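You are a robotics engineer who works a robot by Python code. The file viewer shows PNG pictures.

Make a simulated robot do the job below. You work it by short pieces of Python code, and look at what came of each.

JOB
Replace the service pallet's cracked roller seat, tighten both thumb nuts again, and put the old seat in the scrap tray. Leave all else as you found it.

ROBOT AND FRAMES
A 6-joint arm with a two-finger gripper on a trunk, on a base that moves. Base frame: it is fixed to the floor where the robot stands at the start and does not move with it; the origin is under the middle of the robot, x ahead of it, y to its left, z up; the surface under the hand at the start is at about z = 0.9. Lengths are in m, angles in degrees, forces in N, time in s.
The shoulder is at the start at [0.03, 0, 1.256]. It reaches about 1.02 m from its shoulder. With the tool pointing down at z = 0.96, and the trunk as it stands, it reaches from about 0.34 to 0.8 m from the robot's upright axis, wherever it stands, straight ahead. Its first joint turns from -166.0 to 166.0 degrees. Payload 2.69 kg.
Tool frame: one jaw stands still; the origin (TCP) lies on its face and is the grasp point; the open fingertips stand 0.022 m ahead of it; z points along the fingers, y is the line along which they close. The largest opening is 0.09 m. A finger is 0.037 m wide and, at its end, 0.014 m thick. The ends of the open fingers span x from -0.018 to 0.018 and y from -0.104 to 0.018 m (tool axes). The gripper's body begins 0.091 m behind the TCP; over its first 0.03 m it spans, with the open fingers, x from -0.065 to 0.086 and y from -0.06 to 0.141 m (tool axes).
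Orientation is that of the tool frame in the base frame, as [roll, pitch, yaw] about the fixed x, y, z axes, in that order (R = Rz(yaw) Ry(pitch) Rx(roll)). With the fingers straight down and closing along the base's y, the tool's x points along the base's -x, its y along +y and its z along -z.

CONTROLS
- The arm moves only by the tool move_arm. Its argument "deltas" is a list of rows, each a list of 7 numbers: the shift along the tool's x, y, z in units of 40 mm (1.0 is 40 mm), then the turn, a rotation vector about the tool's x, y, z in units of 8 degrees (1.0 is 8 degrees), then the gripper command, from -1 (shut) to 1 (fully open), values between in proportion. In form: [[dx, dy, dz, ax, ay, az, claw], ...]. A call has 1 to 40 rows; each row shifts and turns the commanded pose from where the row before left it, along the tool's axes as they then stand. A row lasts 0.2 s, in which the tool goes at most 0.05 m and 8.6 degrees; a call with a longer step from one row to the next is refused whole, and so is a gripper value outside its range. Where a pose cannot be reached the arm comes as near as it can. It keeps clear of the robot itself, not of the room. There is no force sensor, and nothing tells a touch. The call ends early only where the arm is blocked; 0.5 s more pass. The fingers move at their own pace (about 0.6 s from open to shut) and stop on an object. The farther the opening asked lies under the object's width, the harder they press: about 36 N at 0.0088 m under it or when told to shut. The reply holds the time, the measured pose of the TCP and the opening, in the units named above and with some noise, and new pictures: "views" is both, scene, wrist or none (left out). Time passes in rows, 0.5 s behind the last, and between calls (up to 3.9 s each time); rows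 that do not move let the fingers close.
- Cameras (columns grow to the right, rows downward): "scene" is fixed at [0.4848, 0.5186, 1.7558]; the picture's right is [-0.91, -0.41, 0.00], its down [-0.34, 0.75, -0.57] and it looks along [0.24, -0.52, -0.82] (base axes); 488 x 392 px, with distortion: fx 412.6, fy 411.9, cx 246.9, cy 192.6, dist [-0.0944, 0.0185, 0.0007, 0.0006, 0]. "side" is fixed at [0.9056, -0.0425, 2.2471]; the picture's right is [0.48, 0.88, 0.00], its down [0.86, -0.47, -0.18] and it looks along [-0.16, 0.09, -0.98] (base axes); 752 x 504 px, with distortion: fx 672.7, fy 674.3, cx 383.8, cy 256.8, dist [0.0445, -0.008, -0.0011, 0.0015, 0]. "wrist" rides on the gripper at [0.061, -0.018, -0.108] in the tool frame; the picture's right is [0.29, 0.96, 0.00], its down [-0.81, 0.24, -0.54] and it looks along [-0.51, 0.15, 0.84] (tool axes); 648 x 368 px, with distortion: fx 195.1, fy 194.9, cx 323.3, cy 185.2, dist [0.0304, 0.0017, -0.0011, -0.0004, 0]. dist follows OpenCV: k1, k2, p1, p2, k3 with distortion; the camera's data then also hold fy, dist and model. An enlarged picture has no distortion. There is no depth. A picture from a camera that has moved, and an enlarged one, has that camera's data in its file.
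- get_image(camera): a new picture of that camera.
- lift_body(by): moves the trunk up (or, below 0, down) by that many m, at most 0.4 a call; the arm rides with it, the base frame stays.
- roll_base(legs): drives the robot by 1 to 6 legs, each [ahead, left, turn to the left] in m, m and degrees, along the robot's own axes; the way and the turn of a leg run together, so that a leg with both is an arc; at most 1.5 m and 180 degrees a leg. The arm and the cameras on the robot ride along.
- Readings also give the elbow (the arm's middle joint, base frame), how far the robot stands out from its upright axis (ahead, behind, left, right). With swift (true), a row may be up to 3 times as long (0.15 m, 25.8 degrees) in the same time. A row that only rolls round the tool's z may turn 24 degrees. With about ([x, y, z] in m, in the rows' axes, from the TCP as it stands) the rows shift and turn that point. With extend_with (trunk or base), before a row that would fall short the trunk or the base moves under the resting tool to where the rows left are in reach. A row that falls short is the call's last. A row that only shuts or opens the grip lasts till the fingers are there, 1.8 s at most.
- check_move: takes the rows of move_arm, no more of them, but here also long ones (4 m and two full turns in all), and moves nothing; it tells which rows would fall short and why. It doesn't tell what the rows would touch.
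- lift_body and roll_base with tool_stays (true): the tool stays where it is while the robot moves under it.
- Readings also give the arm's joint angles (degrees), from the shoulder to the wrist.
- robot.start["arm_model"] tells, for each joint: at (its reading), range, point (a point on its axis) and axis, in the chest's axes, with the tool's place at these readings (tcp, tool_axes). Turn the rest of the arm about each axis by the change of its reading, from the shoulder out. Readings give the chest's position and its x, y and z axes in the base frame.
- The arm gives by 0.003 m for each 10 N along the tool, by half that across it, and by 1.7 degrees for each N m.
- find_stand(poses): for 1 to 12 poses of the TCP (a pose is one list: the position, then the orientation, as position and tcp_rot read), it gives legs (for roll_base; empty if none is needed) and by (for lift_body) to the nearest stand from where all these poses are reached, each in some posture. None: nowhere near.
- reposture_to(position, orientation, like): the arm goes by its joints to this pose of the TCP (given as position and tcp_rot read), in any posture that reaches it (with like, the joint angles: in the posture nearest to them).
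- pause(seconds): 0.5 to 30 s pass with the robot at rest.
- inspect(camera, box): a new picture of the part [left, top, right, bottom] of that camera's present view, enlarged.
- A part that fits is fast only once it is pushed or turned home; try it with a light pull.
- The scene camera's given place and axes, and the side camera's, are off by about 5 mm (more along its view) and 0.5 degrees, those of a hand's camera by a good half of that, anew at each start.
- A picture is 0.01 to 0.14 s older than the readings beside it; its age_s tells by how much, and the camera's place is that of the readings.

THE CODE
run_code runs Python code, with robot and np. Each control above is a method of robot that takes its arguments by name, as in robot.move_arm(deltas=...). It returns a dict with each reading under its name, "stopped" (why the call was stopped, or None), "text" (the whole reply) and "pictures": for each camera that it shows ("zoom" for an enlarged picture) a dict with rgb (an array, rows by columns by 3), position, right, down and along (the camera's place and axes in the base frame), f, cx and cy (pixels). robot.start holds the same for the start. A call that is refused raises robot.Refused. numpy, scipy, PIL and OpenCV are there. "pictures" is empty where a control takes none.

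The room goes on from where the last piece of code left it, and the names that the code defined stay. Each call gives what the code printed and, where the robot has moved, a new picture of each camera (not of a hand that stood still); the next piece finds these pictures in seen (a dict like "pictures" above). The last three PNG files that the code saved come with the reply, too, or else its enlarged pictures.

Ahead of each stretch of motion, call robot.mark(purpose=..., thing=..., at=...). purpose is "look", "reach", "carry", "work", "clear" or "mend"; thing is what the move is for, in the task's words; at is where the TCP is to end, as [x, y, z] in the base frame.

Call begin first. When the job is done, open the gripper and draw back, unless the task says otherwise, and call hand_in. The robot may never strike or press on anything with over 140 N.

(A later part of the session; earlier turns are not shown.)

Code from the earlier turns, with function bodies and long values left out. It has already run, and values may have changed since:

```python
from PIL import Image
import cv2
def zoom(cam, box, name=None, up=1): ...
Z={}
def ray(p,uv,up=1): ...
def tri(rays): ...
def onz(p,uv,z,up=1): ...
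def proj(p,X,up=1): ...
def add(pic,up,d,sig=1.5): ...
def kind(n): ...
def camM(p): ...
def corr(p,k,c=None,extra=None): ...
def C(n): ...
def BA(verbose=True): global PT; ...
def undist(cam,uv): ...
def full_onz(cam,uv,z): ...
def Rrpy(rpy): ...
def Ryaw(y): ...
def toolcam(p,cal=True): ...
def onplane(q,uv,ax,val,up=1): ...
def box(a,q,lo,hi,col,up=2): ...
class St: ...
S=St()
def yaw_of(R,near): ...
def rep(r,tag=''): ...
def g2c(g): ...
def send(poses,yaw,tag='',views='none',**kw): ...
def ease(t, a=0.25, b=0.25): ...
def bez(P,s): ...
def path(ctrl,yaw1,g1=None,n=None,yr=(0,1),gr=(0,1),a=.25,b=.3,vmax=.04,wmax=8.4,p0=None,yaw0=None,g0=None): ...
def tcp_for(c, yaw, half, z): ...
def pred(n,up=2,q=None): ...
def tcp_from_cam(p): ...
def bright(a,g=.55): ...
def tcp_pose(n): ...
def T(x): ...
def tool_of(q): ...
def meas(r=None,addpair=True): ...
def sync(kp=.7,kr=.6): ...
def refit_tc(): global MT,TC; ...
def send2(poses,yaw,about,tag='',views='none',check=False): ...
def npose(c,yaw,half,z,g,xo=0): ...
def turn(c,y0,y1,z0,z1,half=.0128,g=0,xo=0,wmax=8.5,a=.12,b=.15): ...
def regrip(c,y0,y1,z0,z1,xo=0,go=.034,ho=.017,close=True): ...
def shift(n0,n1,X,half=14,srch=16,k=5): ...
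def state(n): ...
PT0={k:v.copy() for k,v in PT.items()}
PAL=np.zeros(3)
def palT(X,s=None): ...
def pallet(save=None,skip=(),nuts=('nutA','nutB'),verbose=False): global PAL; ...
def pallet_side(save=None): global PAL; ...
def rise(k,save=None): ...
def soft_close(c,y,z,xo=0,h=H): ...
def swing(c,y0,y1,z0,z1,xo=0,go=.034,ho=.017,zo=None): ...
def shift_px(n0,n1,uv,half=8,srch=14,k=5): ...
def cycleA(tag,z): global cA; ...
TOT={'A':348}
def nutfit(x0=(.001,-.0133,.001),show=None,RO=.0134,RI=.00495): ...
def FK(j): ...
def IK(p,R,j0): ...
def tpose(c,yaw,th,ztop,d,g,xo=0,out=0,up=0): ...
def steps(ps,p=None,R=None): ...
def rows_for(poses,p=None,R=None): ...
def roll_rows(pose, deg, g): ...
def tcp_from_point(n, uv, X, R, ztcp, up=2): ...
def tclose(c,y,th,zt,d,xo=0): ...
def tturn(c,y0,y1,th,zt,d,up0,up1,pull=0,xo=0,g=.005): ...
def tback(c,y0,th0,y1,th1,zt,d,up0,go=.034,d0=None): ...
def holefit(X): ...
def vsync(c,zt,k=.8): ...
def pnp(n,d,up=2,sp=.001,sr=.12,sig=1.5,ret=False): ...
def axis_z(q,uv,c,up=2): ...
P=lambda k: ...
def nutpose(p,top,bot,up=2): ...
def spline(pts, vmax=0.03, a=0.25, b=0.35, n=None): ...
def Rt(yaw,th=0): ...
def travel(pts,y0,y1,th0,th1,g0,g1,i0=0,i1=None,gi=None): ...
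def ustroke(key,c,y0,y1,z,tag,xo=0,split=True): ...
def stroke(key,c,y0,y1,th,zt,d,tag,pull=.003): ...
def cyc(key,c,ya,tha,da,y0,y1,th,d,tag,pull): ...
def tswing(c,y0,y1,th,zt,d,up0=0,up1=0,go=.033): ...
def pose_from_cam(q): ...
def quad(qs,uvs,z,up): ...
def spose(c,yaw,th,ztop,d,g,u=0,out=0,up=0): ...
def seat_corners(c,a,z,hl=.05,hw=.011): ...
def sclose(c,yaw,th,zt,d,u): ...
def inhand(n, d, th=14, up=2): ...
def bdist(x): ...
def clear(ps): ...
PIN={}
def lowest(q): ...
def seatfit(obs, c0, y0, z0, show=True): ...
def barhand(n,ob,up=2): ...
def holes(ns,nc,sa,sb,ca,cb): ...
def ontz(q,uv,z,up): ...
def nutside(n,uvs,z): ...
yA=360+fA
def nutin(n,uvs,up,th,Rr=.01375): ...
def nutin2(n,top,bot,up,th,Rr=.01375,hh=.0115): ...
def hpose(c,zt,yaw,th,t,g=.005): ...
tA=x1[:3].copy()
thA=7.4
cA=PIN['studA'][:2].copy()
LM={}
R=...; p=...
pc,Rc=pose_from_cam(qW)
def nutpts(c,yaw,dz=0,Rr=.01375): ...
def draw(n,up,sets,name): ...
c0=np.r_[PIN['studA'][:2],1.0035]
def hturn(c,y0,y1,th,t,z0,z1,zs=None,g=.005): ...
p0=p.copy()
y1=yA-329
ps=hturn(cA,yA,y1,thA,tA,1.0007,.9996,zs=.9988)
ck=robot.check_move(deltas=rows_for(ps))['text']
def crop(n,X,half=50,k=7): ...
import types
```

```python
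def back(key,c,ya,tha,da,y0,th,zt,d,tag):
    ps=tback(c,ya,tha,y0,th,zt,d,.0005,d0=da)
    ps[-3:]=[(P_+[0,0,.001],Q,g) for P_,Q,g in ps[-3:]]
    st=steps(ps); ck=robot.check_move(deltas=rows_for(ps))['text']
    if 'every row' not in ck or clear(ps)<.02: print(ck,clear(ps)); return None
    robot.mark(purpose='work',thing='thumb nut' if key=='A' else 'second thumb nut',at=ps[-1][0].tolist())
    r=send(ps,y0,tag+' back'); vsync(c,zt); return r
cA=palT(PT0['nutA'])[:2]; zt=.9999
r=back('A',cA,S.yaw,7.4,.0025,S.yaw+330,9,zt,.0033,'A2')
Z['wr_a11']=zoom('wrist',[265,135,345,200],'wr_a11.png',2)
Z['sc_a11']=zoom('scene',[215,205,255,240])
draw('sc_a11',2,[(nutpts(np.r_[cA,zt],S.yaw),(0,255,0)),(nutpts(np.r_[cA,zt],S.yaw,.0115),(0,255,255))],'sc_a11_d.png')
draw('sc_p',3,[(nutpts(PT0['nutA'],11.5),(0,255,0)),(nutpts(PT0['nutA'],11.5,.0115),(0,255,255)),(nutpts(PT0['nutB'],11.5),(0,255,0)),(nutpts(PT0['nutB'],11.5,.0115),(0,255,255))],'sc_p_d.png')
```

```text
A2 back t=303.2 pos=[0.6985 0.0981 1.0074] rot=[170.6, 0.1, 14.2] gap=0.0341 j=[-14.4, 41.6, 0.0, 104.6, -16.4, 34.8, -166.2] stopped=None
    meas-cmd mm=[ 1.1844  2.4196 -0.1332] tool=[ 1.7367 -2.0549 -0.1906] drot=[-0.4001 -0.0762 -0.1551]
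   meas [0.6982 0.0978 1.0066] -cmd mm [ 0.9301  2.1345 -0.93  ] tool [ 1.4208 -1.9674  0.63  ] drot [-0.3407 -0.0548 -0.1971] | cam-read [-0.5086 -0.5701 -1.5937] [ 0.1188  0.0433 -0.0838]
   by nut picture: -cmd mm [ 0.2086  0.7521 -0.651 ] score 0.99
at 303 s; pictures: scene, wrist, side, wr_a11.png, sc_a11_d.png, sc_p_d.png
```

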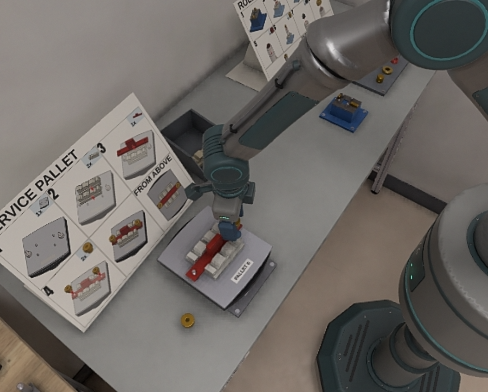

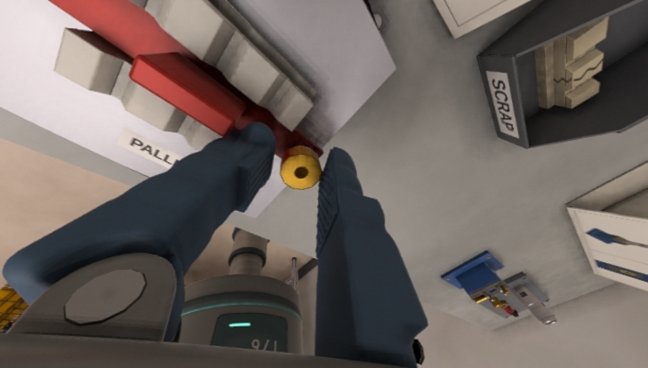

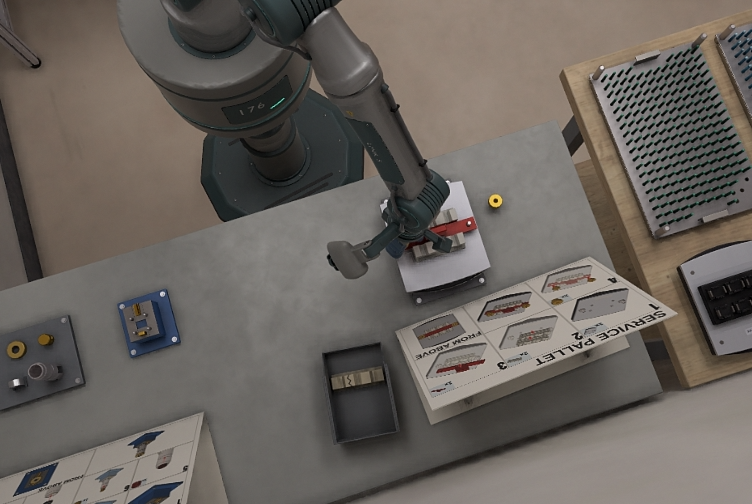

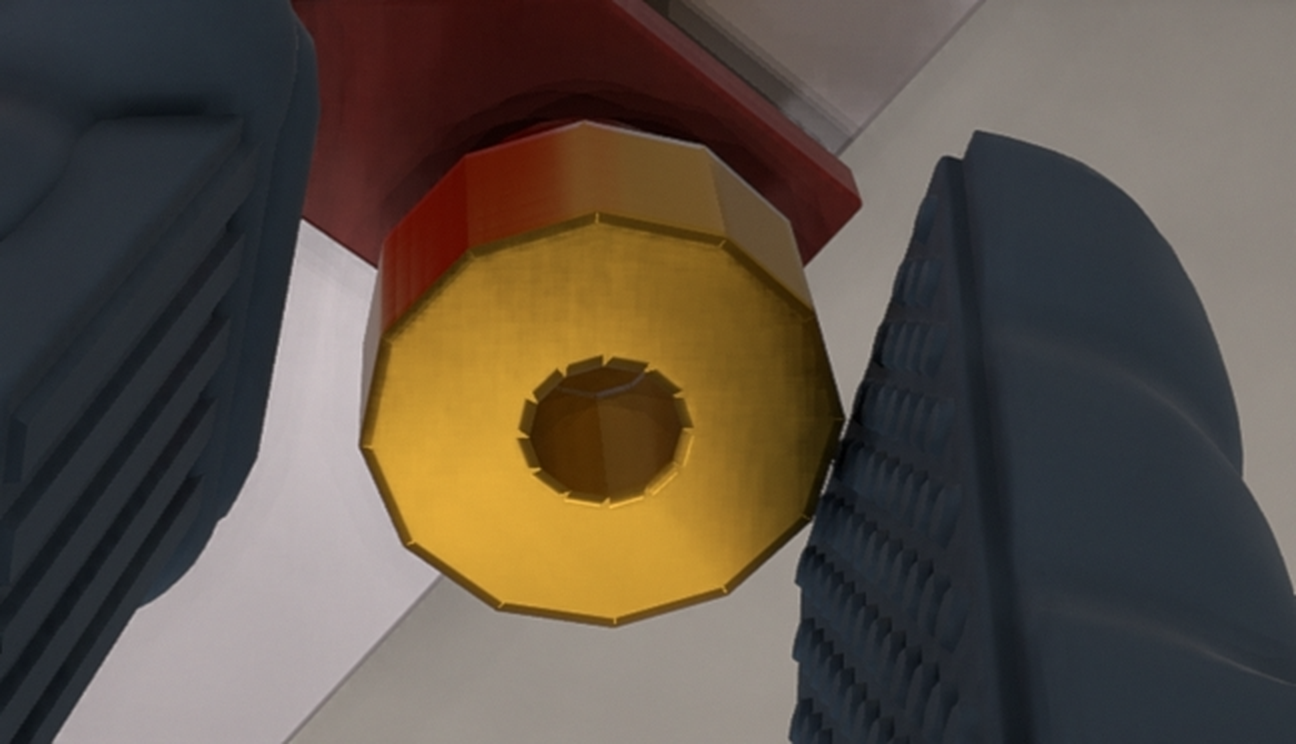

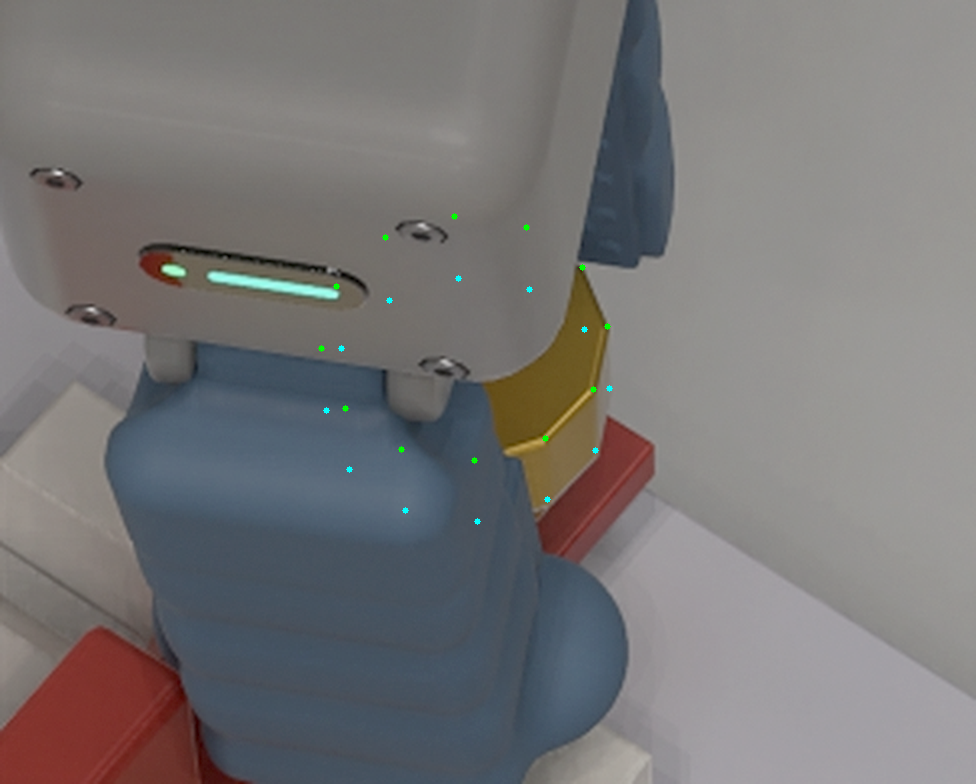

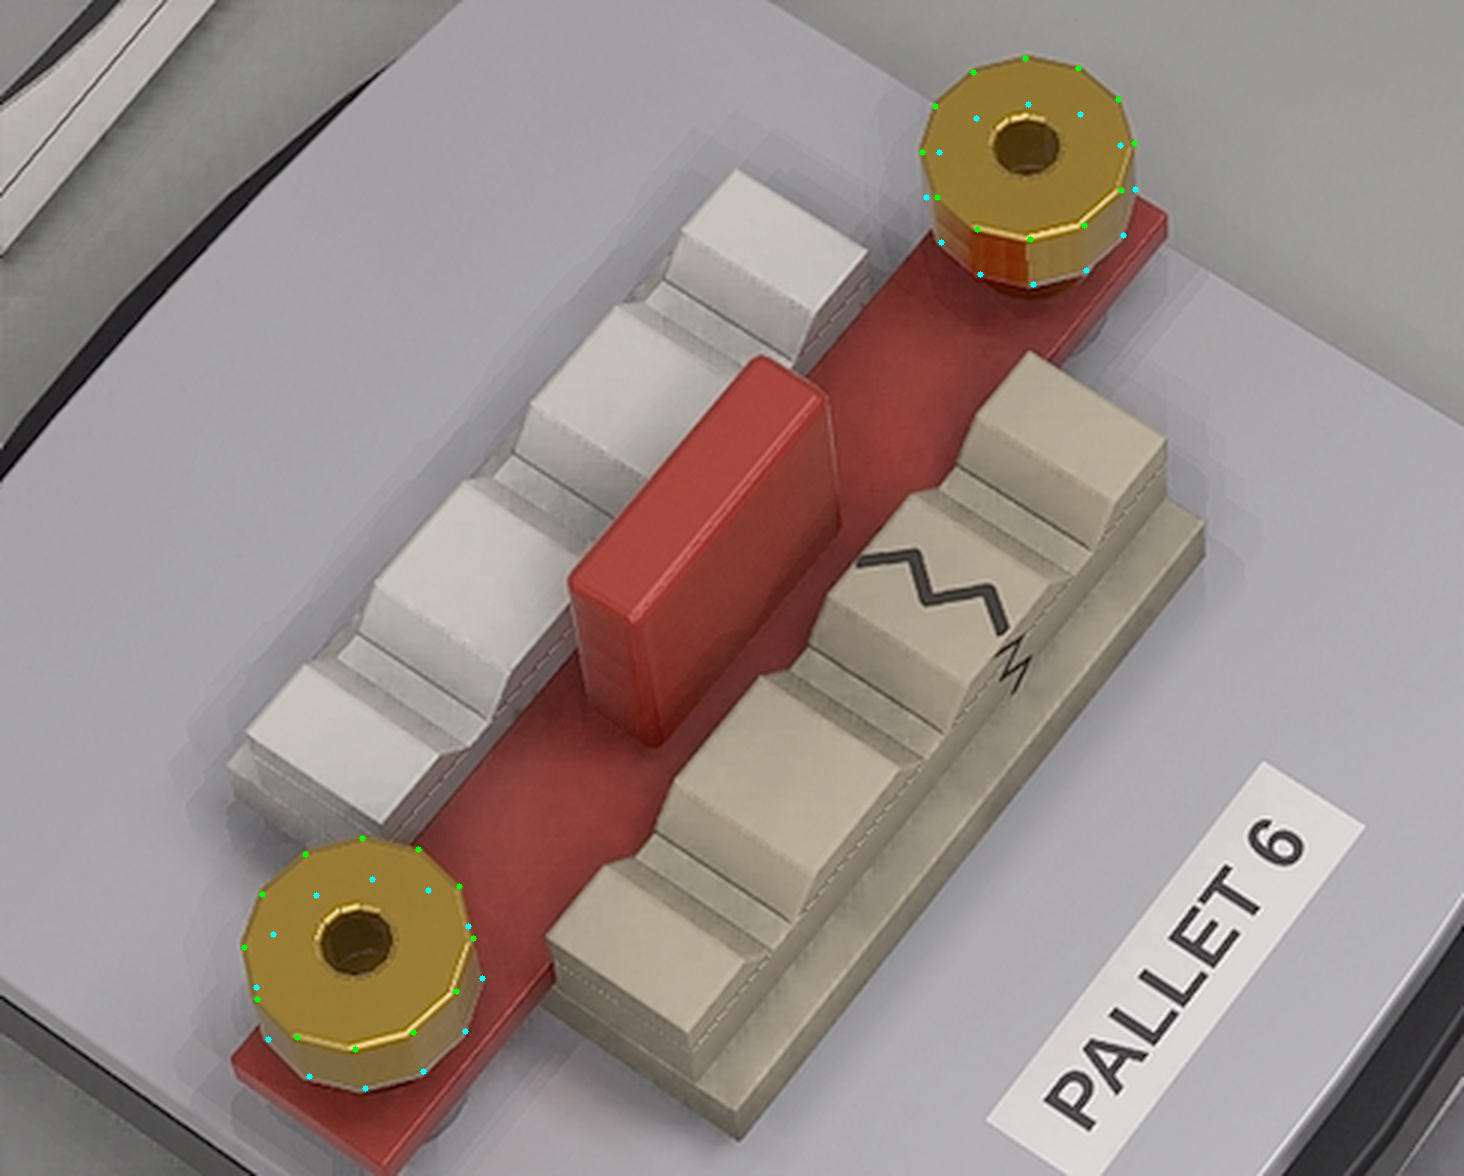

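```python
xn=nutin('wr_a11',[(597,212),(725,238),(814,318),(845,418),(812,520),(726,595),(615,627),(499,609),(407,546),(360,447),(383,338),(469,250)],2,9.3)
print('by cmd',S.R.T@(np.r_[cA,.9997]-S.p)*1000)
TOT['A']=1200; zt=.9997; y0=S.yaw
dz=stroke('A',cA,y0,y0-329,9,zt,.0033,'A2',pull=0)
Z['sc_a12']=zoom('scene',[215,205,255,240]); cA=palT(PT0['nutA'])[:2]
draw('sc_a12',2,[(nutpts(np.r_[cA,zt-.00114],S.yaw),(0,255,0)),(nutpts(np.r_[cA,zt-.00114],S.yaw,.0115),(0,255,255))],'sc_a12_d.png')
```

```text
nut top in tool mm [ -0.2211 -14.7565   4.1957] spin -0.3732615223232987 tilt [9.0273 0.012 ] rms 0.8942295117429496
by cmd [ -0.598  -14.8471   5.0143]
A2 close t=304.4 pos=[0.6962 0.0993 1.0064] rot=[170.6, 0.1, 14.2] gap=0.0261 j=[-14.6, 41.6, 0.0, 104.8, -16.8, 34.7, -165.7] stopped=None
    meas-cmd mm=[-0.5083  1.1945  0.0668] tool=[-0.2029 -1.2559 -0.2666] drot=[-0.4001 -0.0762 -0.1551]
   meas [0.6961 0.0996 1.0061] -cmd mm [-0.6383  1.5193 -0.1996] tool [-0.2501 -1.6401 -0.0576] drot [-0.4433 -0.0289 -0.1643] | cam-read [-0.26    0.6498 -0.533 ] [-0.0865  0.0944 -0.018 ]
   lowest tip over seats mm 2.1473362923823958
A2 turn t=312.9 pos=[0.702  0.1012 1.0065] rot=[171.1, -0.1, 45.0] gap=0.0261 j=[-14.0, 40.5, 0.0, 107.5, -16.2, 28.1, 163.0] stopped=None
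    meas-cmd mm=[-0.4032 -0.1353  1.409 ] tool=[-0.3806  0.033  -1.4214] drot=[0.0999 0.0896 0.0739]
   meas [0.7026 0.1019 1.0061] -cmd mm [0.1846 0.531  0.9991] tool [ 0.5063 -0.0851 -1.025 ] drot [0.1214 0.0816 0.0812] | cam-read [ 1.1757  1.3327 -0.8199] [ 0.0428 -0.016   0.0147]
pallet dx,dy mm [-1.0114 -0.173 ] rot -1.00 ['cNB', 'cFB', 'cFA'] res 0.05  A [0.6937 0.11  ] B [0.7223 0.2433]
   TOTAL 871.0 hand rose mm -0.04343693978237084
at 313 s; pictures: scene, wrist, side, f1.png, sc_a12_d.png
```

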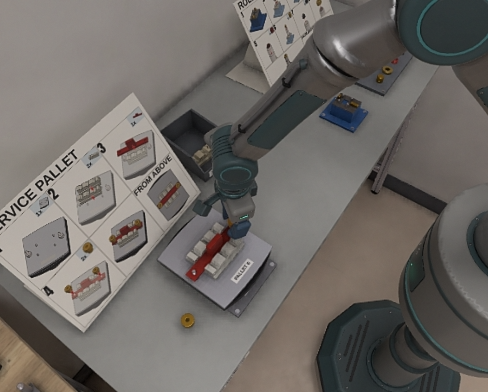

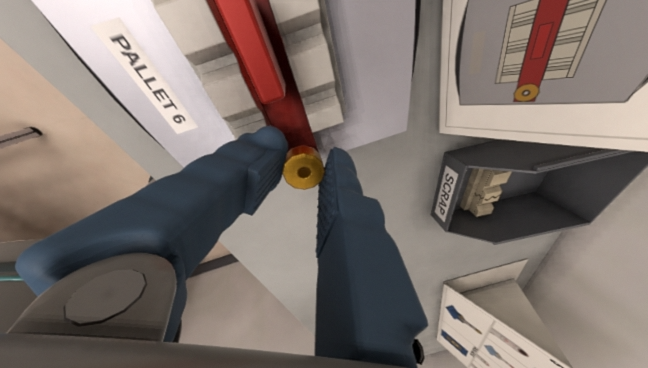

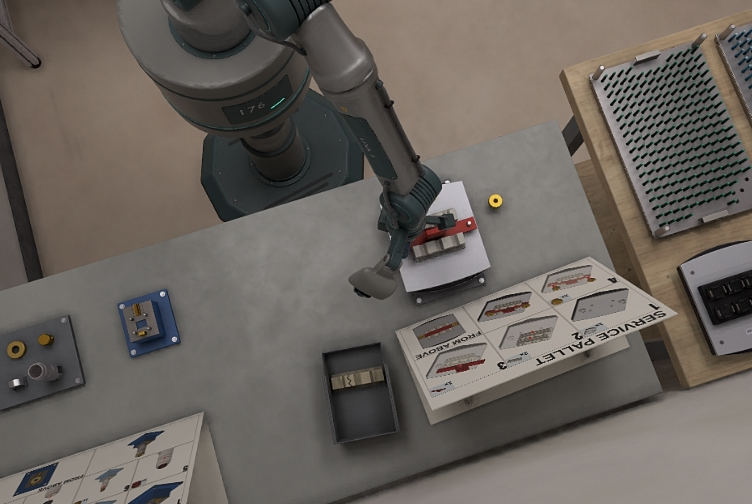

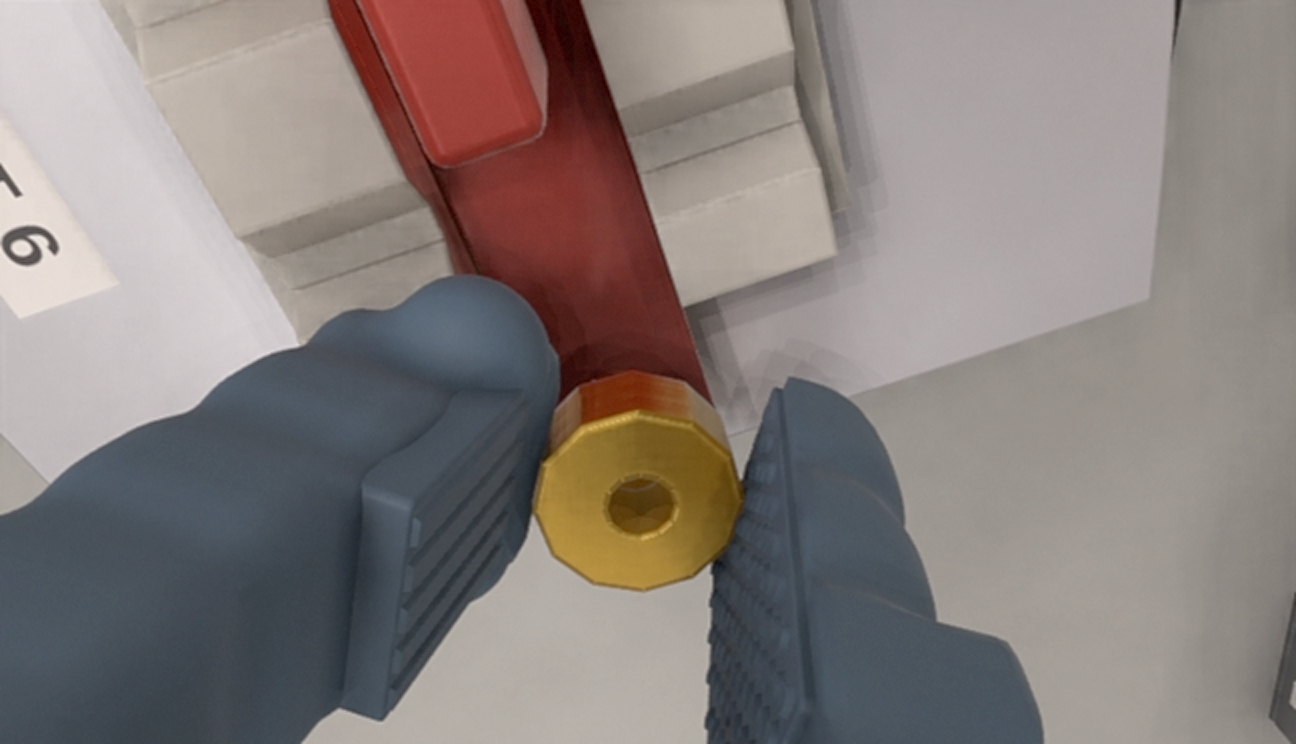

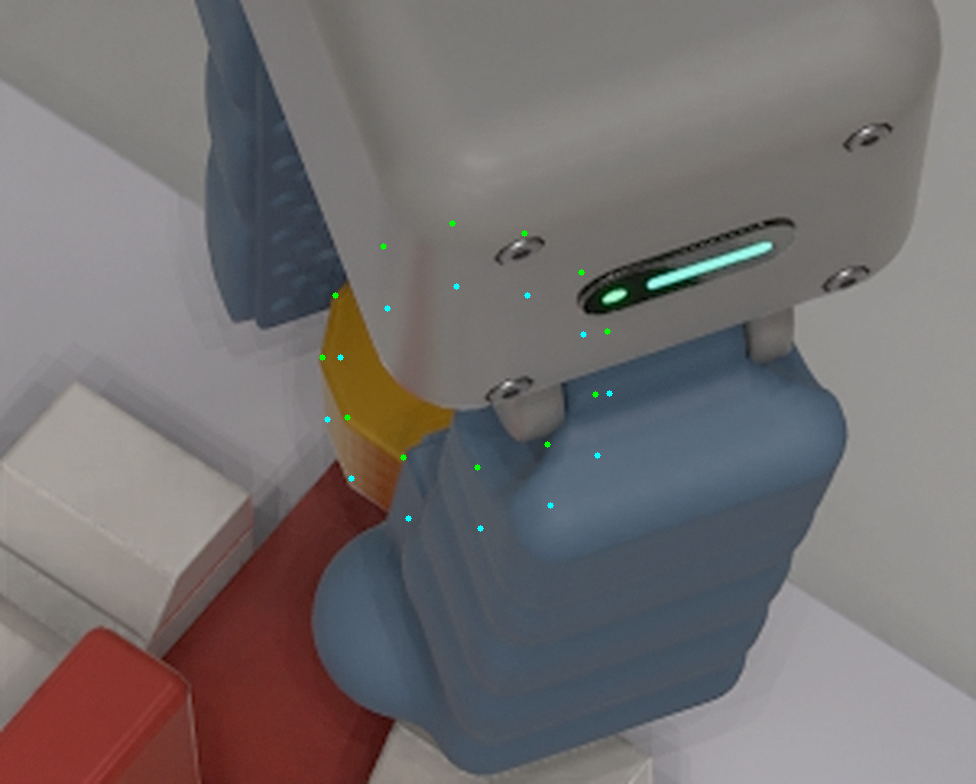

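```python
zt=.9997-.00114
r=back('A',cA,S.yaw,9,.0033,S.yaw+330,10.5,zt,.0033,'A3')
Z['sc_a13']=zoom('scene',[215,205,255,240])
draw('sc_a13',2,[(nutpts(np.r_[cA,zt],S.yaw),(0,255,0)),(nutpts(np.r_[cA,zt],S.yaw,.0115),(0,255,255))],'sc_a13_d.png')
if r and not r['stopped']:
    y0=S.yaw; dz=stroke('A',cA,y0,y0-329,10.5,zt,.0033,'A3',pull=0)
    Z['sc_a14']=zoom('scene',[215,205,255,240]); cA=palT(PT0['nutA'])[:2]
    draw('sc_a14',2,[(nutpts(np.r_[cA,zt-.00114],S.yaw),(0,255,0)),(nutpts(np.r_[cA,zt-.00114],S.yaw,.0115),(0,255,255))],'sc_a14_d.png')
```

```text
A3 back t=318.4 pos=[0.6966 0.0971 1.0079] rot=[169.2, 0.2, 15.4] gap=0.0335 j=[-14.9, 41.5, 0.0, 105.1, -18.9, 34.8, -164.8] stopped=None
    meas-cmd mm=[-0.8763  1.026   0.8343] tool=[-0.5796 -1.046  -1.0424] drot=[-0.3006 -0.1335 -0.372 ]
   meas [0.6964 0.0968 1.0078] -cmd mm [-1.0982  0.7646  0.7104] tool [-0.8618 -0.877  -0.8851] drot [-0.1885 -0.1195 -0.4162] | cam-read [-0.4439 -0.5229 -0.2478] [ 0.2239  0.029  -0.0886]
   by nut picture: -cmd mm [-1.1377 -0.9507  0.4973] score 0.99
A3 close t=319.8 pos=[0.6966 0.099  1.0063] rot=[169.2, -0.3, 15.5] gap=0.0263 j=[-15.3, 41.6, 0.0, 105.1, -19.4, 34.4, -164.0] stopped=None
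    meas-cmd mm=[-0.2267  0.5119  0.2343] tool=[-0.0859 -0.5013 -0.3312] drot=[-0.2988  0.3763 -0.3779]
   meas [0.6968 0.0994 1.0067] -cmd mm [-0.0513  0.8854  0.6038] tool [ 0.1805 -0.7437 -0.752 ] drot [-0.3158  0.3567 -0.3783] | cam-read [0.3509 0.747  0.739 ] [-0.0338 -0.0394 -0.001 ]
   lowest tip over seats mm 2.7763687321261665
A3 turn t=328.2 pos=[0.7024 0.1019 1.0044] rot=[169.7, 0.1, 46.4] gap=0.0263 j=[-14.6, 40.4, 0.0, 108.0, -19.5, 27.4, 165.3] stopped=None
    meas-cmd mm=[ 0.0923  0.1758 -0.8252] tool=[ 0.1906 -0.205   0.8013] drot=[ 0.1997 -0.0368 -0.3534]
   meas [0.7024 0.1024 1.0044] -cmd mm [ 0.064   0.6992 -0.7769] tool [ 0.5479 -0.5734  0.6838] drot [ 0.1473 -0.055  -0.3835] | cam-read [-0.0567  1.047   0.0967] [-0.1047 -0.0369 -0.0602]
pallet dx,dy mm [-0.9323 -0.2747] rot -0.86 ['cNB', 'cFB', 'cFA'] res 0.04  A [0.694  0.1099] B [0.7222 0.2433]
   TOTAL 542.0 hand rose mm -2.2211577156088236
at 328 s; pictures: scene, wrist, side, sc_a13_d.png, f1.png, sc_a14_d.png
```

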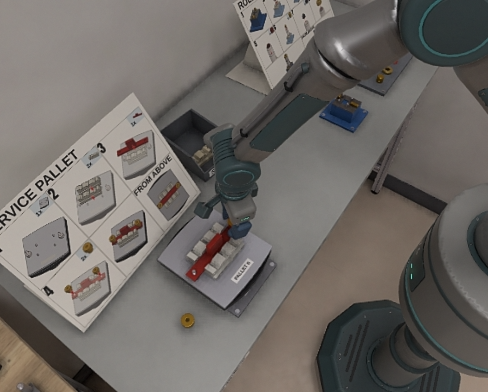

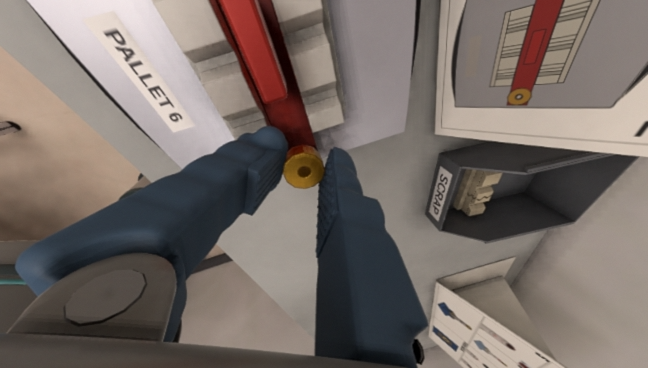

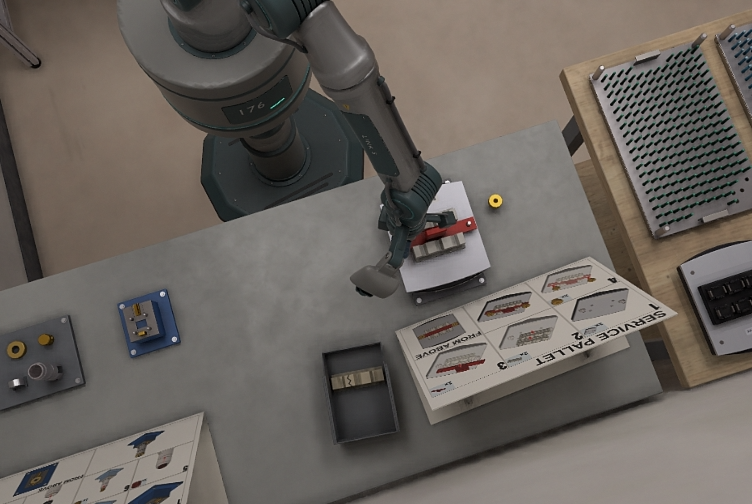

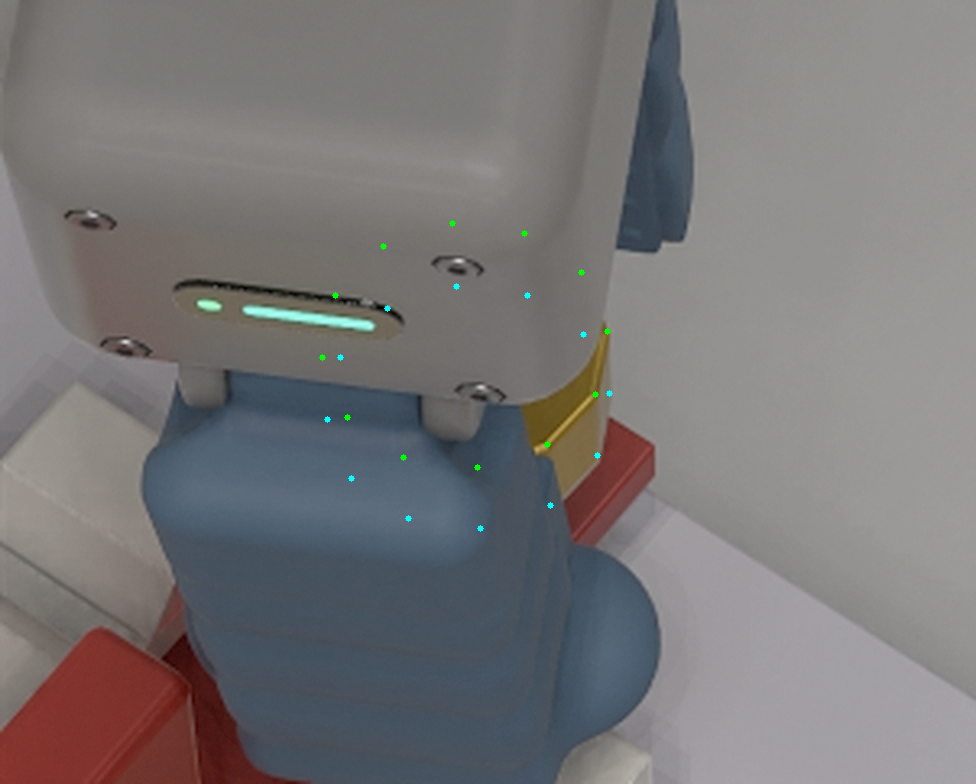

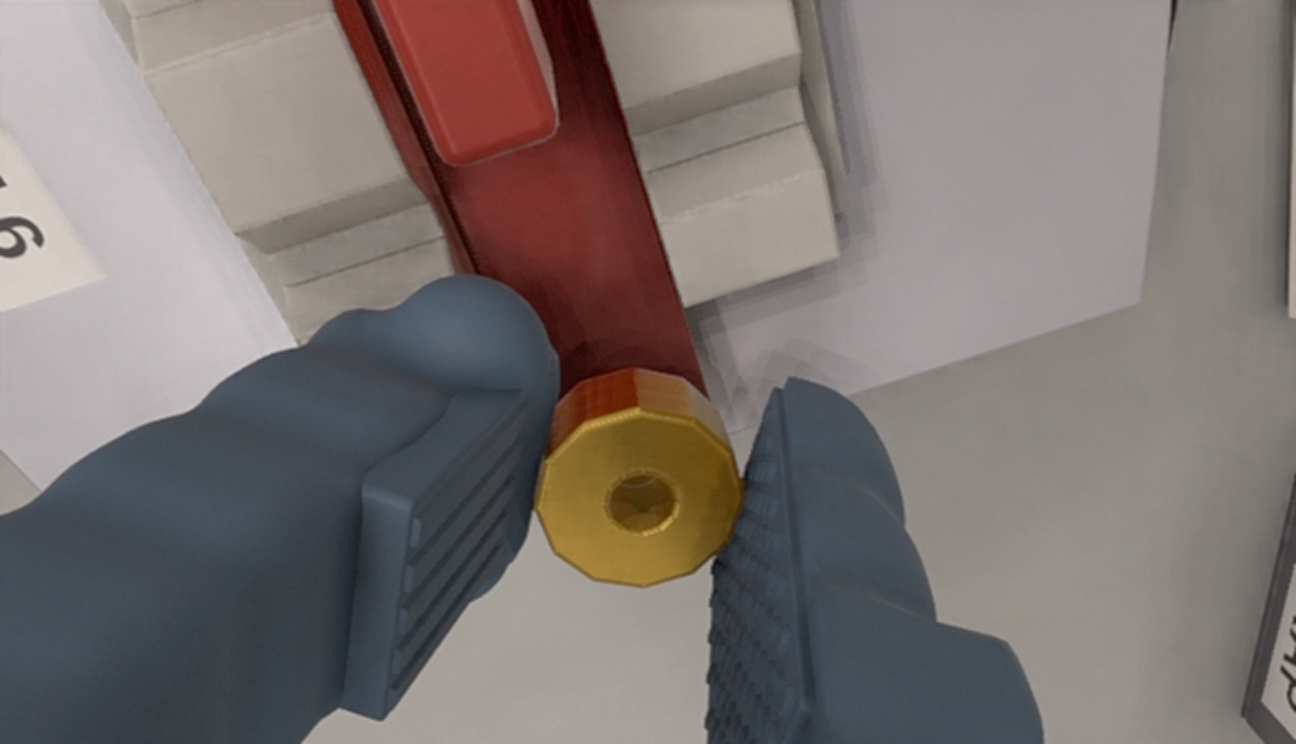

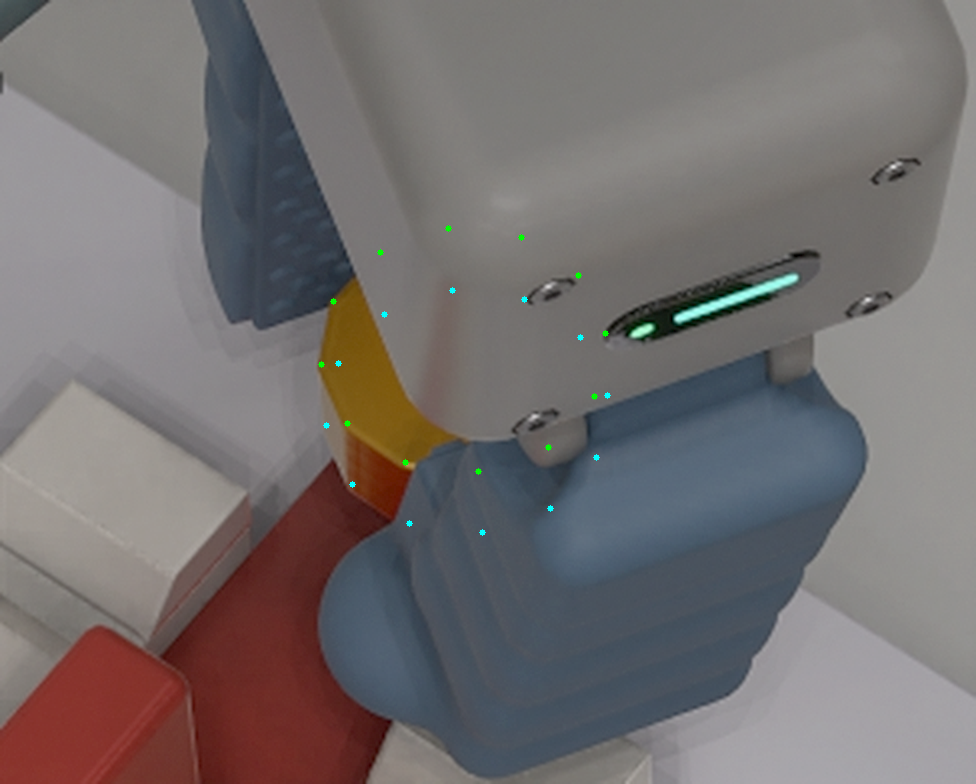

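```python
zt=.9997-.00228
r=back('A',cA,S.yaw,10.5,.0033,S.yaw+330,11,zt,.003,'A4')
Z['sc_a15']=zoom('scene',[215,205,255,240])
if r and not r['stopped']:
    y0=S.yaw; dz=stroke('A',cA,y0,y0-329,11,zt,.003,'A4',pull=0)
    Z['sc_a16']=zoom('scene',[215,205,255,240]); cA=palT(PT0['nutA'])[:2]
    draw('sc_a16',2,[(nutpts(np.r_[cA,zt-.00114],S.yaw),(0,255,0)),(nutpts(np.r_[cA,zt-.00114],S.yaw,.0115),(0,255,255))],'sc_a16_d.png')
```

```text
A4 back t=333.5 pos=[0.6985 0.0974 1.0072] rot=[168.6, 0.2, 16.5] gap=0.0342 j=[-15.2, 41.7, 0.0, 104.7, -20.1, 35.0, -164.8] stopped=None
    meas-cmd mm=[0.5983 1.2202 0.6978] tool=[ 0.9125 -0.8554 -0.8772] drot=[-0.4008 -0.1105 -0.4714]
   meas [0.6988 0.0969 1.0079] -cmd mm [0.9138 0.6877 1.413 ] tool [ 1.0683 -0.131  -1.4649] drot [-0.4014 -0.1502 -0.5456] | cam-read [ 0.6309 -1.0651  1.4303] [-0.0012 -0.0789 -0.1486]
   by nut picture: -cmd mm [ 0.8067 -0.8349  0.9891] score 0.99
A4 close t=334.9 pos=[0.6964 0.0994 1.0052] rot=[168.8, 0.0, 16.6] gap=0.0266 j=[-15.4, 41.7, 0.0, 105.1, -20.0, 34.4, -164.5] stopped=None
    meas-cmd mm=[-0.8101  0.8178 -0.3022] tool=[-0.5523 -1.0491  0.1039] drot=[-0.2     0.1041 -0.5308]
   meas [0.6969 0.0996 1.0056] -cmd mm [-0.2729  1.0582  0.0835] tool [ 0.0305 -1.0564 -0.2904] drot [-0.1572  0.124  -0.5497] | cam-read [1.0745 0.4808 0.7713] [ 0.0854  0.0402 -0.0377]
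   lowest tip over seats mm 1.717164631526935
A4 turn t=343.3 pos=[0.7014 0.1022 1.004 ] rot=[169.1, 0.1, 47.4] gap=0.0266 j=[-14.8, 40.3, 0.0, 108.5, -20.9, 26.7, 165.7] stopped=None
    meas-cmd mm=[-1.1518  0.3368 -0.4016] tool=[-0.5381 -1.1295  0.1895] drot=[ 0.0997 -0.0334 -0.3537]
   meas [0.7014 0.1019 1.004 ] -cmd mm [-1.1026  0.0051 -0.4065] tool [-0.7474 -0.8733  0.2444] drot [ 0.0829 -0.0371 -0.3274] | cam-read [ 0.0985 -0.6634 -0.0099] [-0.0335 -0.0075  0.0527]
pallet dx,dy mm [-0.9323 -0.2747] rot -0.86 ['cNB', 'cFB', 'cFA'] res 0.04  A [0.694  0.1099] B [0.7222 0.2433]
   TOTAL 213.0 hand rose mm -1.590615522143679
at 343 s; pictures: scene, wrist, side, f1.png, sc_a16_d.png
```

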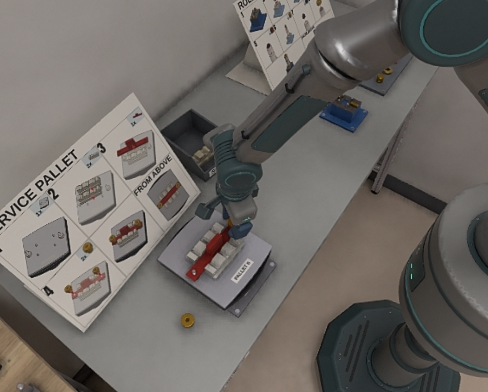

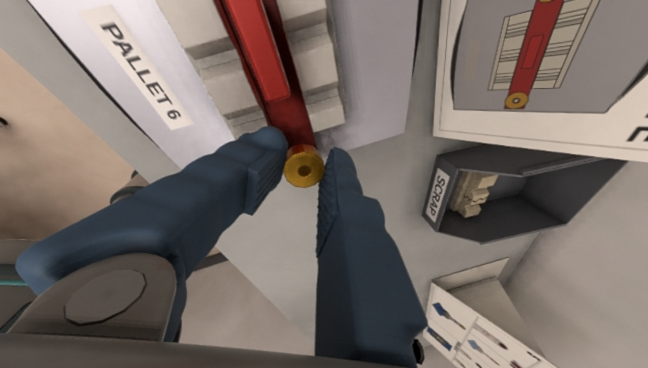

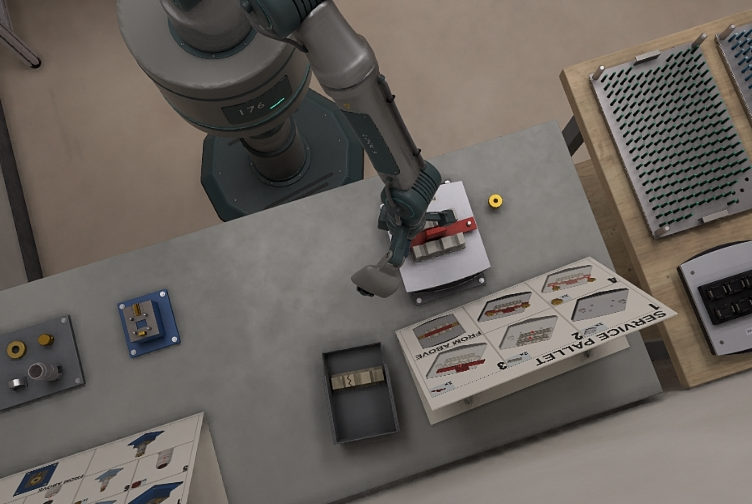

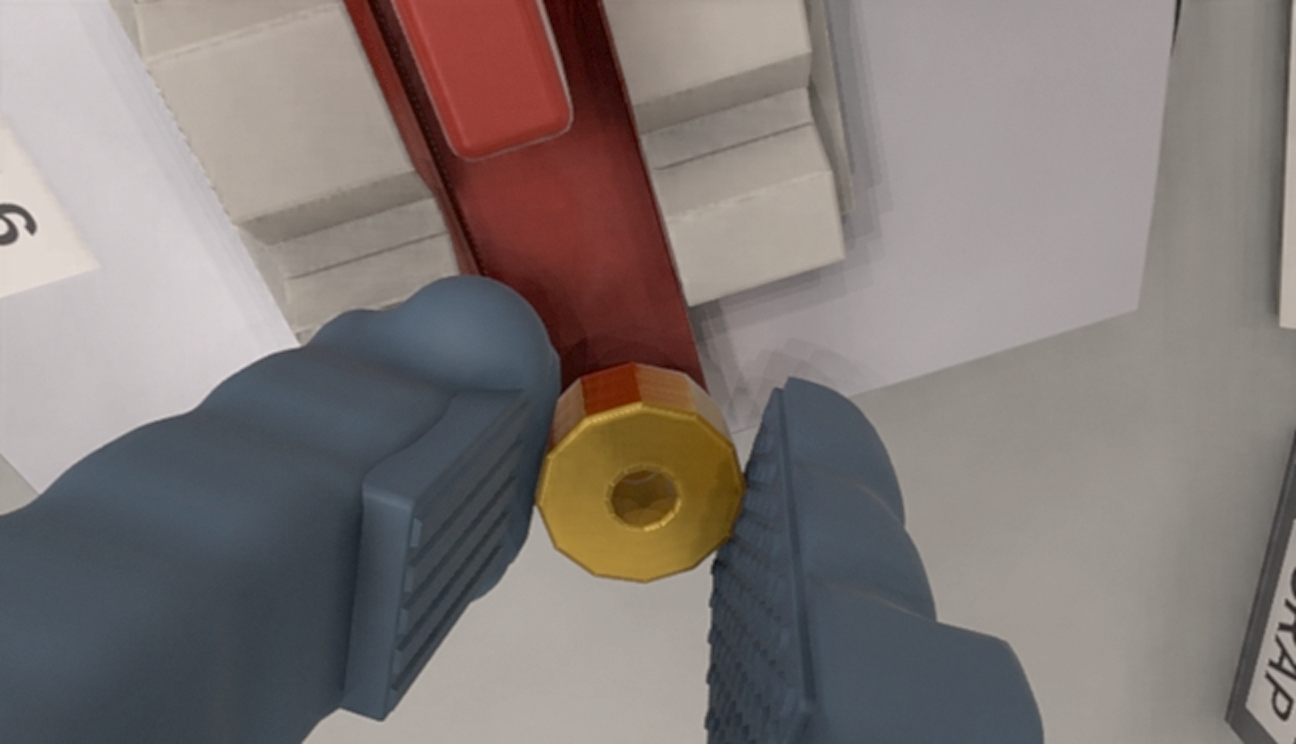

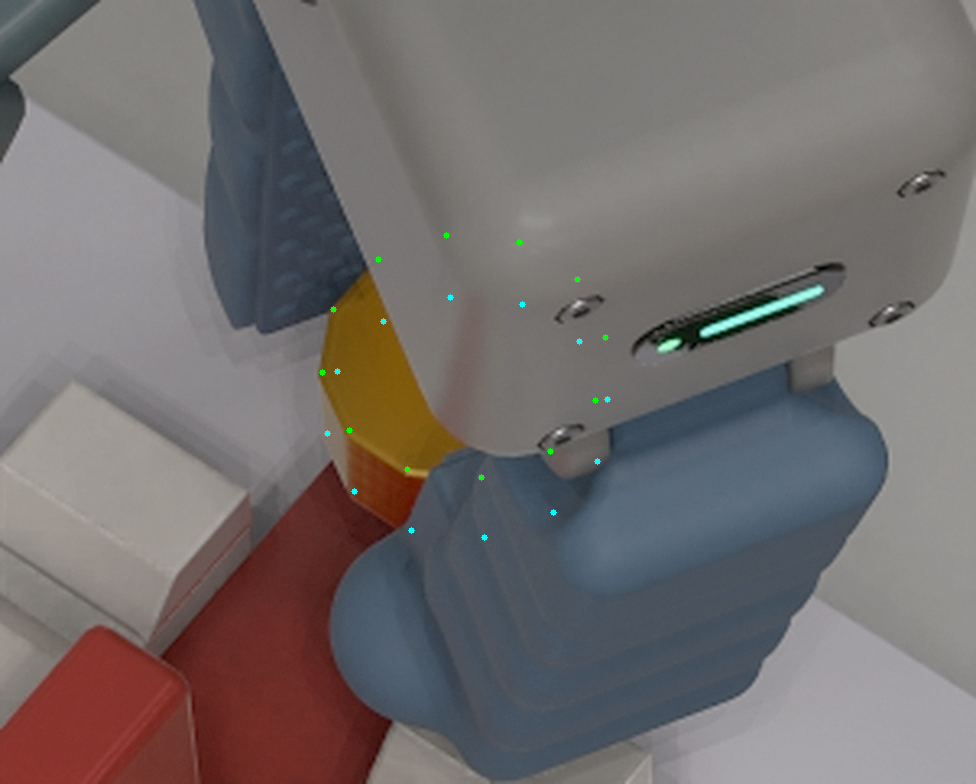

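```python
Z['sc_a17']=zoom('scene',[175,212,256,282])
def nutcmp(n,key,yaw,name,z=.9953,yaw0=11.5,half=48,k=8):
    out=[]
    for nm,X,yw in (('sc_p',PT0[key],yaw0),(n,np.r_[palT(PT0[key])[:2],z],yaw)):
        X=np.r_[X[:2],z if nm==n else .9953]; c=proj(C(nm),X)[0]+[0,8]
        M=np.array([[1/k,0,c[0]-half],[0,1/k,c[1]-half]]); im=cv2.warpAffine(Z[nm]['rgb'],M,(2*half*k,2*half*k),flags=cv2.INTER_CUBIC|cv2.WARP_INVERSE_MAP)
        im=bright(im,.7).copy()
        for dz,col in((0,(0,255,0)),(.0115,(0,255,255))):
            for uv in proj(C(nm),nutpts(X,yw,dz)): cv2.circle(im,tuple(int(round(v)) for v in (uv-c+half)*k),2,col,-1)
        out.append(im)
    Image.fromarray(np.hstack(out)).save(name)
nutcmp('sc_a17','nutA',S.yaw,'cmp.png')
print((proj(C('sc_p'),PT0['nutA']+[0,0,.001])-proj(C('sc_p'),PT0['nutA']))*8)
for k in ('lab1','lab2','pal_farA','pal_nearA','pal_nearB'):
    try:
        s,v=shift('sc_p','sc_a17',PT0[k],12,10); print(k,s-(proj(C('sc_p'),palT(PT0[k]))-proj(C('sc_p'),PT0[k]))[0],v,proj(C('sc_p'),PT0[k])[0])
    except Exception as e: print(k,e)
```

```text
[[ -0.6291 -10.7028]]
lab1 [-0.0648 -0.0733] 0.99 [454.7717 275.1719]
lab2 [-0.1897  0.0279] 0.99 [420.7998 253.2904]
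pal_farA [-16.7176  -9.5281] 1.0 [195.9045 -37.3453]
pal_nearA [-13.2322 -14.5091] 1.0 [556.799 185.872]
pal_nearB [ -7.5331 -11.3737] 1.0 [298.4093 528.9851]
at 343 s; pictures: cmp.png
```

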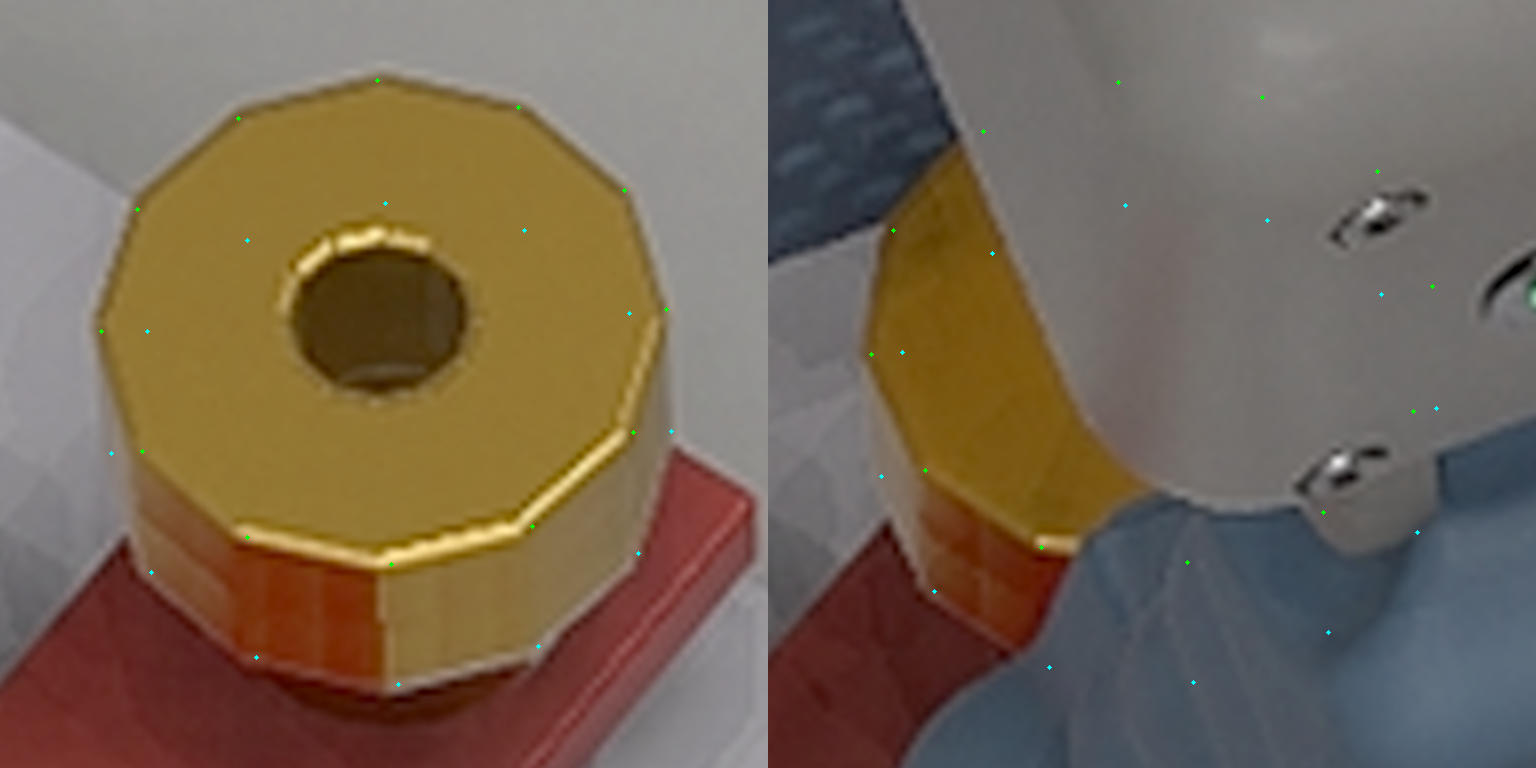

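```python
zt=.9959
r=back('A',cA,S.yaw,11,.003,S.yaw+240,13,zt,.0035,'A5')
def spin(tag=''):
    # turn of the nut against the jaws (deg, mod 30), from its outline in the hand camera
    p=zoom('wrist',[265,135,345,200]); Z['wr_s']=p; q=toolcam(p); X=S.R.T@(np.r_[cN_[:2],zN_]-S.p); Xt,sc=holefit(X)
    from scipy.ndimage import map_coordinates as mc
    g=cv2.GaussianBlur(p['rgb'].astype(np.float32),(0,0),1.0); yel=(g[...,0]+g[...,1])/2-g[...,2]
    n=S.R.T@np.array([0,0,1.]); e1=np.cross([0,1,0],n); e1/=np.linalg.norm(e1); e1*=np.sign(e1[0]); e2=np.cross(n,e1)
    A=np.radians(np.arange(110,251,2.)); rr=np.arange(.0115,.0155,.00003); out=[]
    for a in A:
        w=proj(q,Xt+np.outer(rr,np.cos(a)*e1+np.sin(a)*e2)); v=mc(yel,[w[:,1],w[:,0]],order=1,mode='nearest'); out.append(rr[np.argmin(np.gradient(v))])
    out=np.array(out); Bm=np.c_[np.ones_like(A),np.cos(A),np.sin(A),np.cos(12*A),np.sin(12*A)]; k=np.linalg.lstsq(Bm,out,rcond=None)[0]
    ph=(np.degrees(np.arctan2(k[4],k[3]))/12-15+15)%30-15
    print(f'   {tag} nut against jaws {ph:.1f} deg (amp {np.hypot(k[3],k[4])*1000:.2f} mm), top in tool',Xt*1000); return ph
cN_=cA; zN_=zt
spin('open')
Image.fromarray(bright(cv2.resize(Z['wr_s']['rgb'],None,fx=1.5,fy=1.5,interpolation=cv2.INTER_CUBIC),.7)).save('f1.png')
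Z['sc_a18']=zoom('scene',[175,212,256,282]); nutcmp('sc_a18','nutA',S.yaw,'cmp.png')
```

```text
A5 back t=348.2 pos=[0.6809 0.1062 1.0053] rot=[167.0, 0.0, -72.8] gap=0.0338 j=[-12.1, 45.6, 0.0, 96.6, -1.5, 50.5, -94.1] stopped=None
    meas-cmd mm=[ 0.1118  0.3901 -0.3333] tool=[-0.3401 -0.2906  0.2749] drot=[-0.      0.0317 -0.1373]
   meas [0.681  0.1065 1.0057] -cmd mm [0.2184 0.6721 0.0306] tool [-0.5785 -0.3887 -0.1211] drot [ 0.0127  0.0271 -0.1637] | cam-read [0.2132 0.5642 0.7277] [ 0.0254 -0.0091 -0.0528]
   by nut picture: -cmd mm [-0.9943  0.9927  0.0214] score 1.0
   open nut against jaws -0.5 deg (amp 0.21 mm), top in tool [  1.2781 -16.2652   6.253 ]
at 348 s; pictures: scene, wrist, side, f1.png, cmp.png
```

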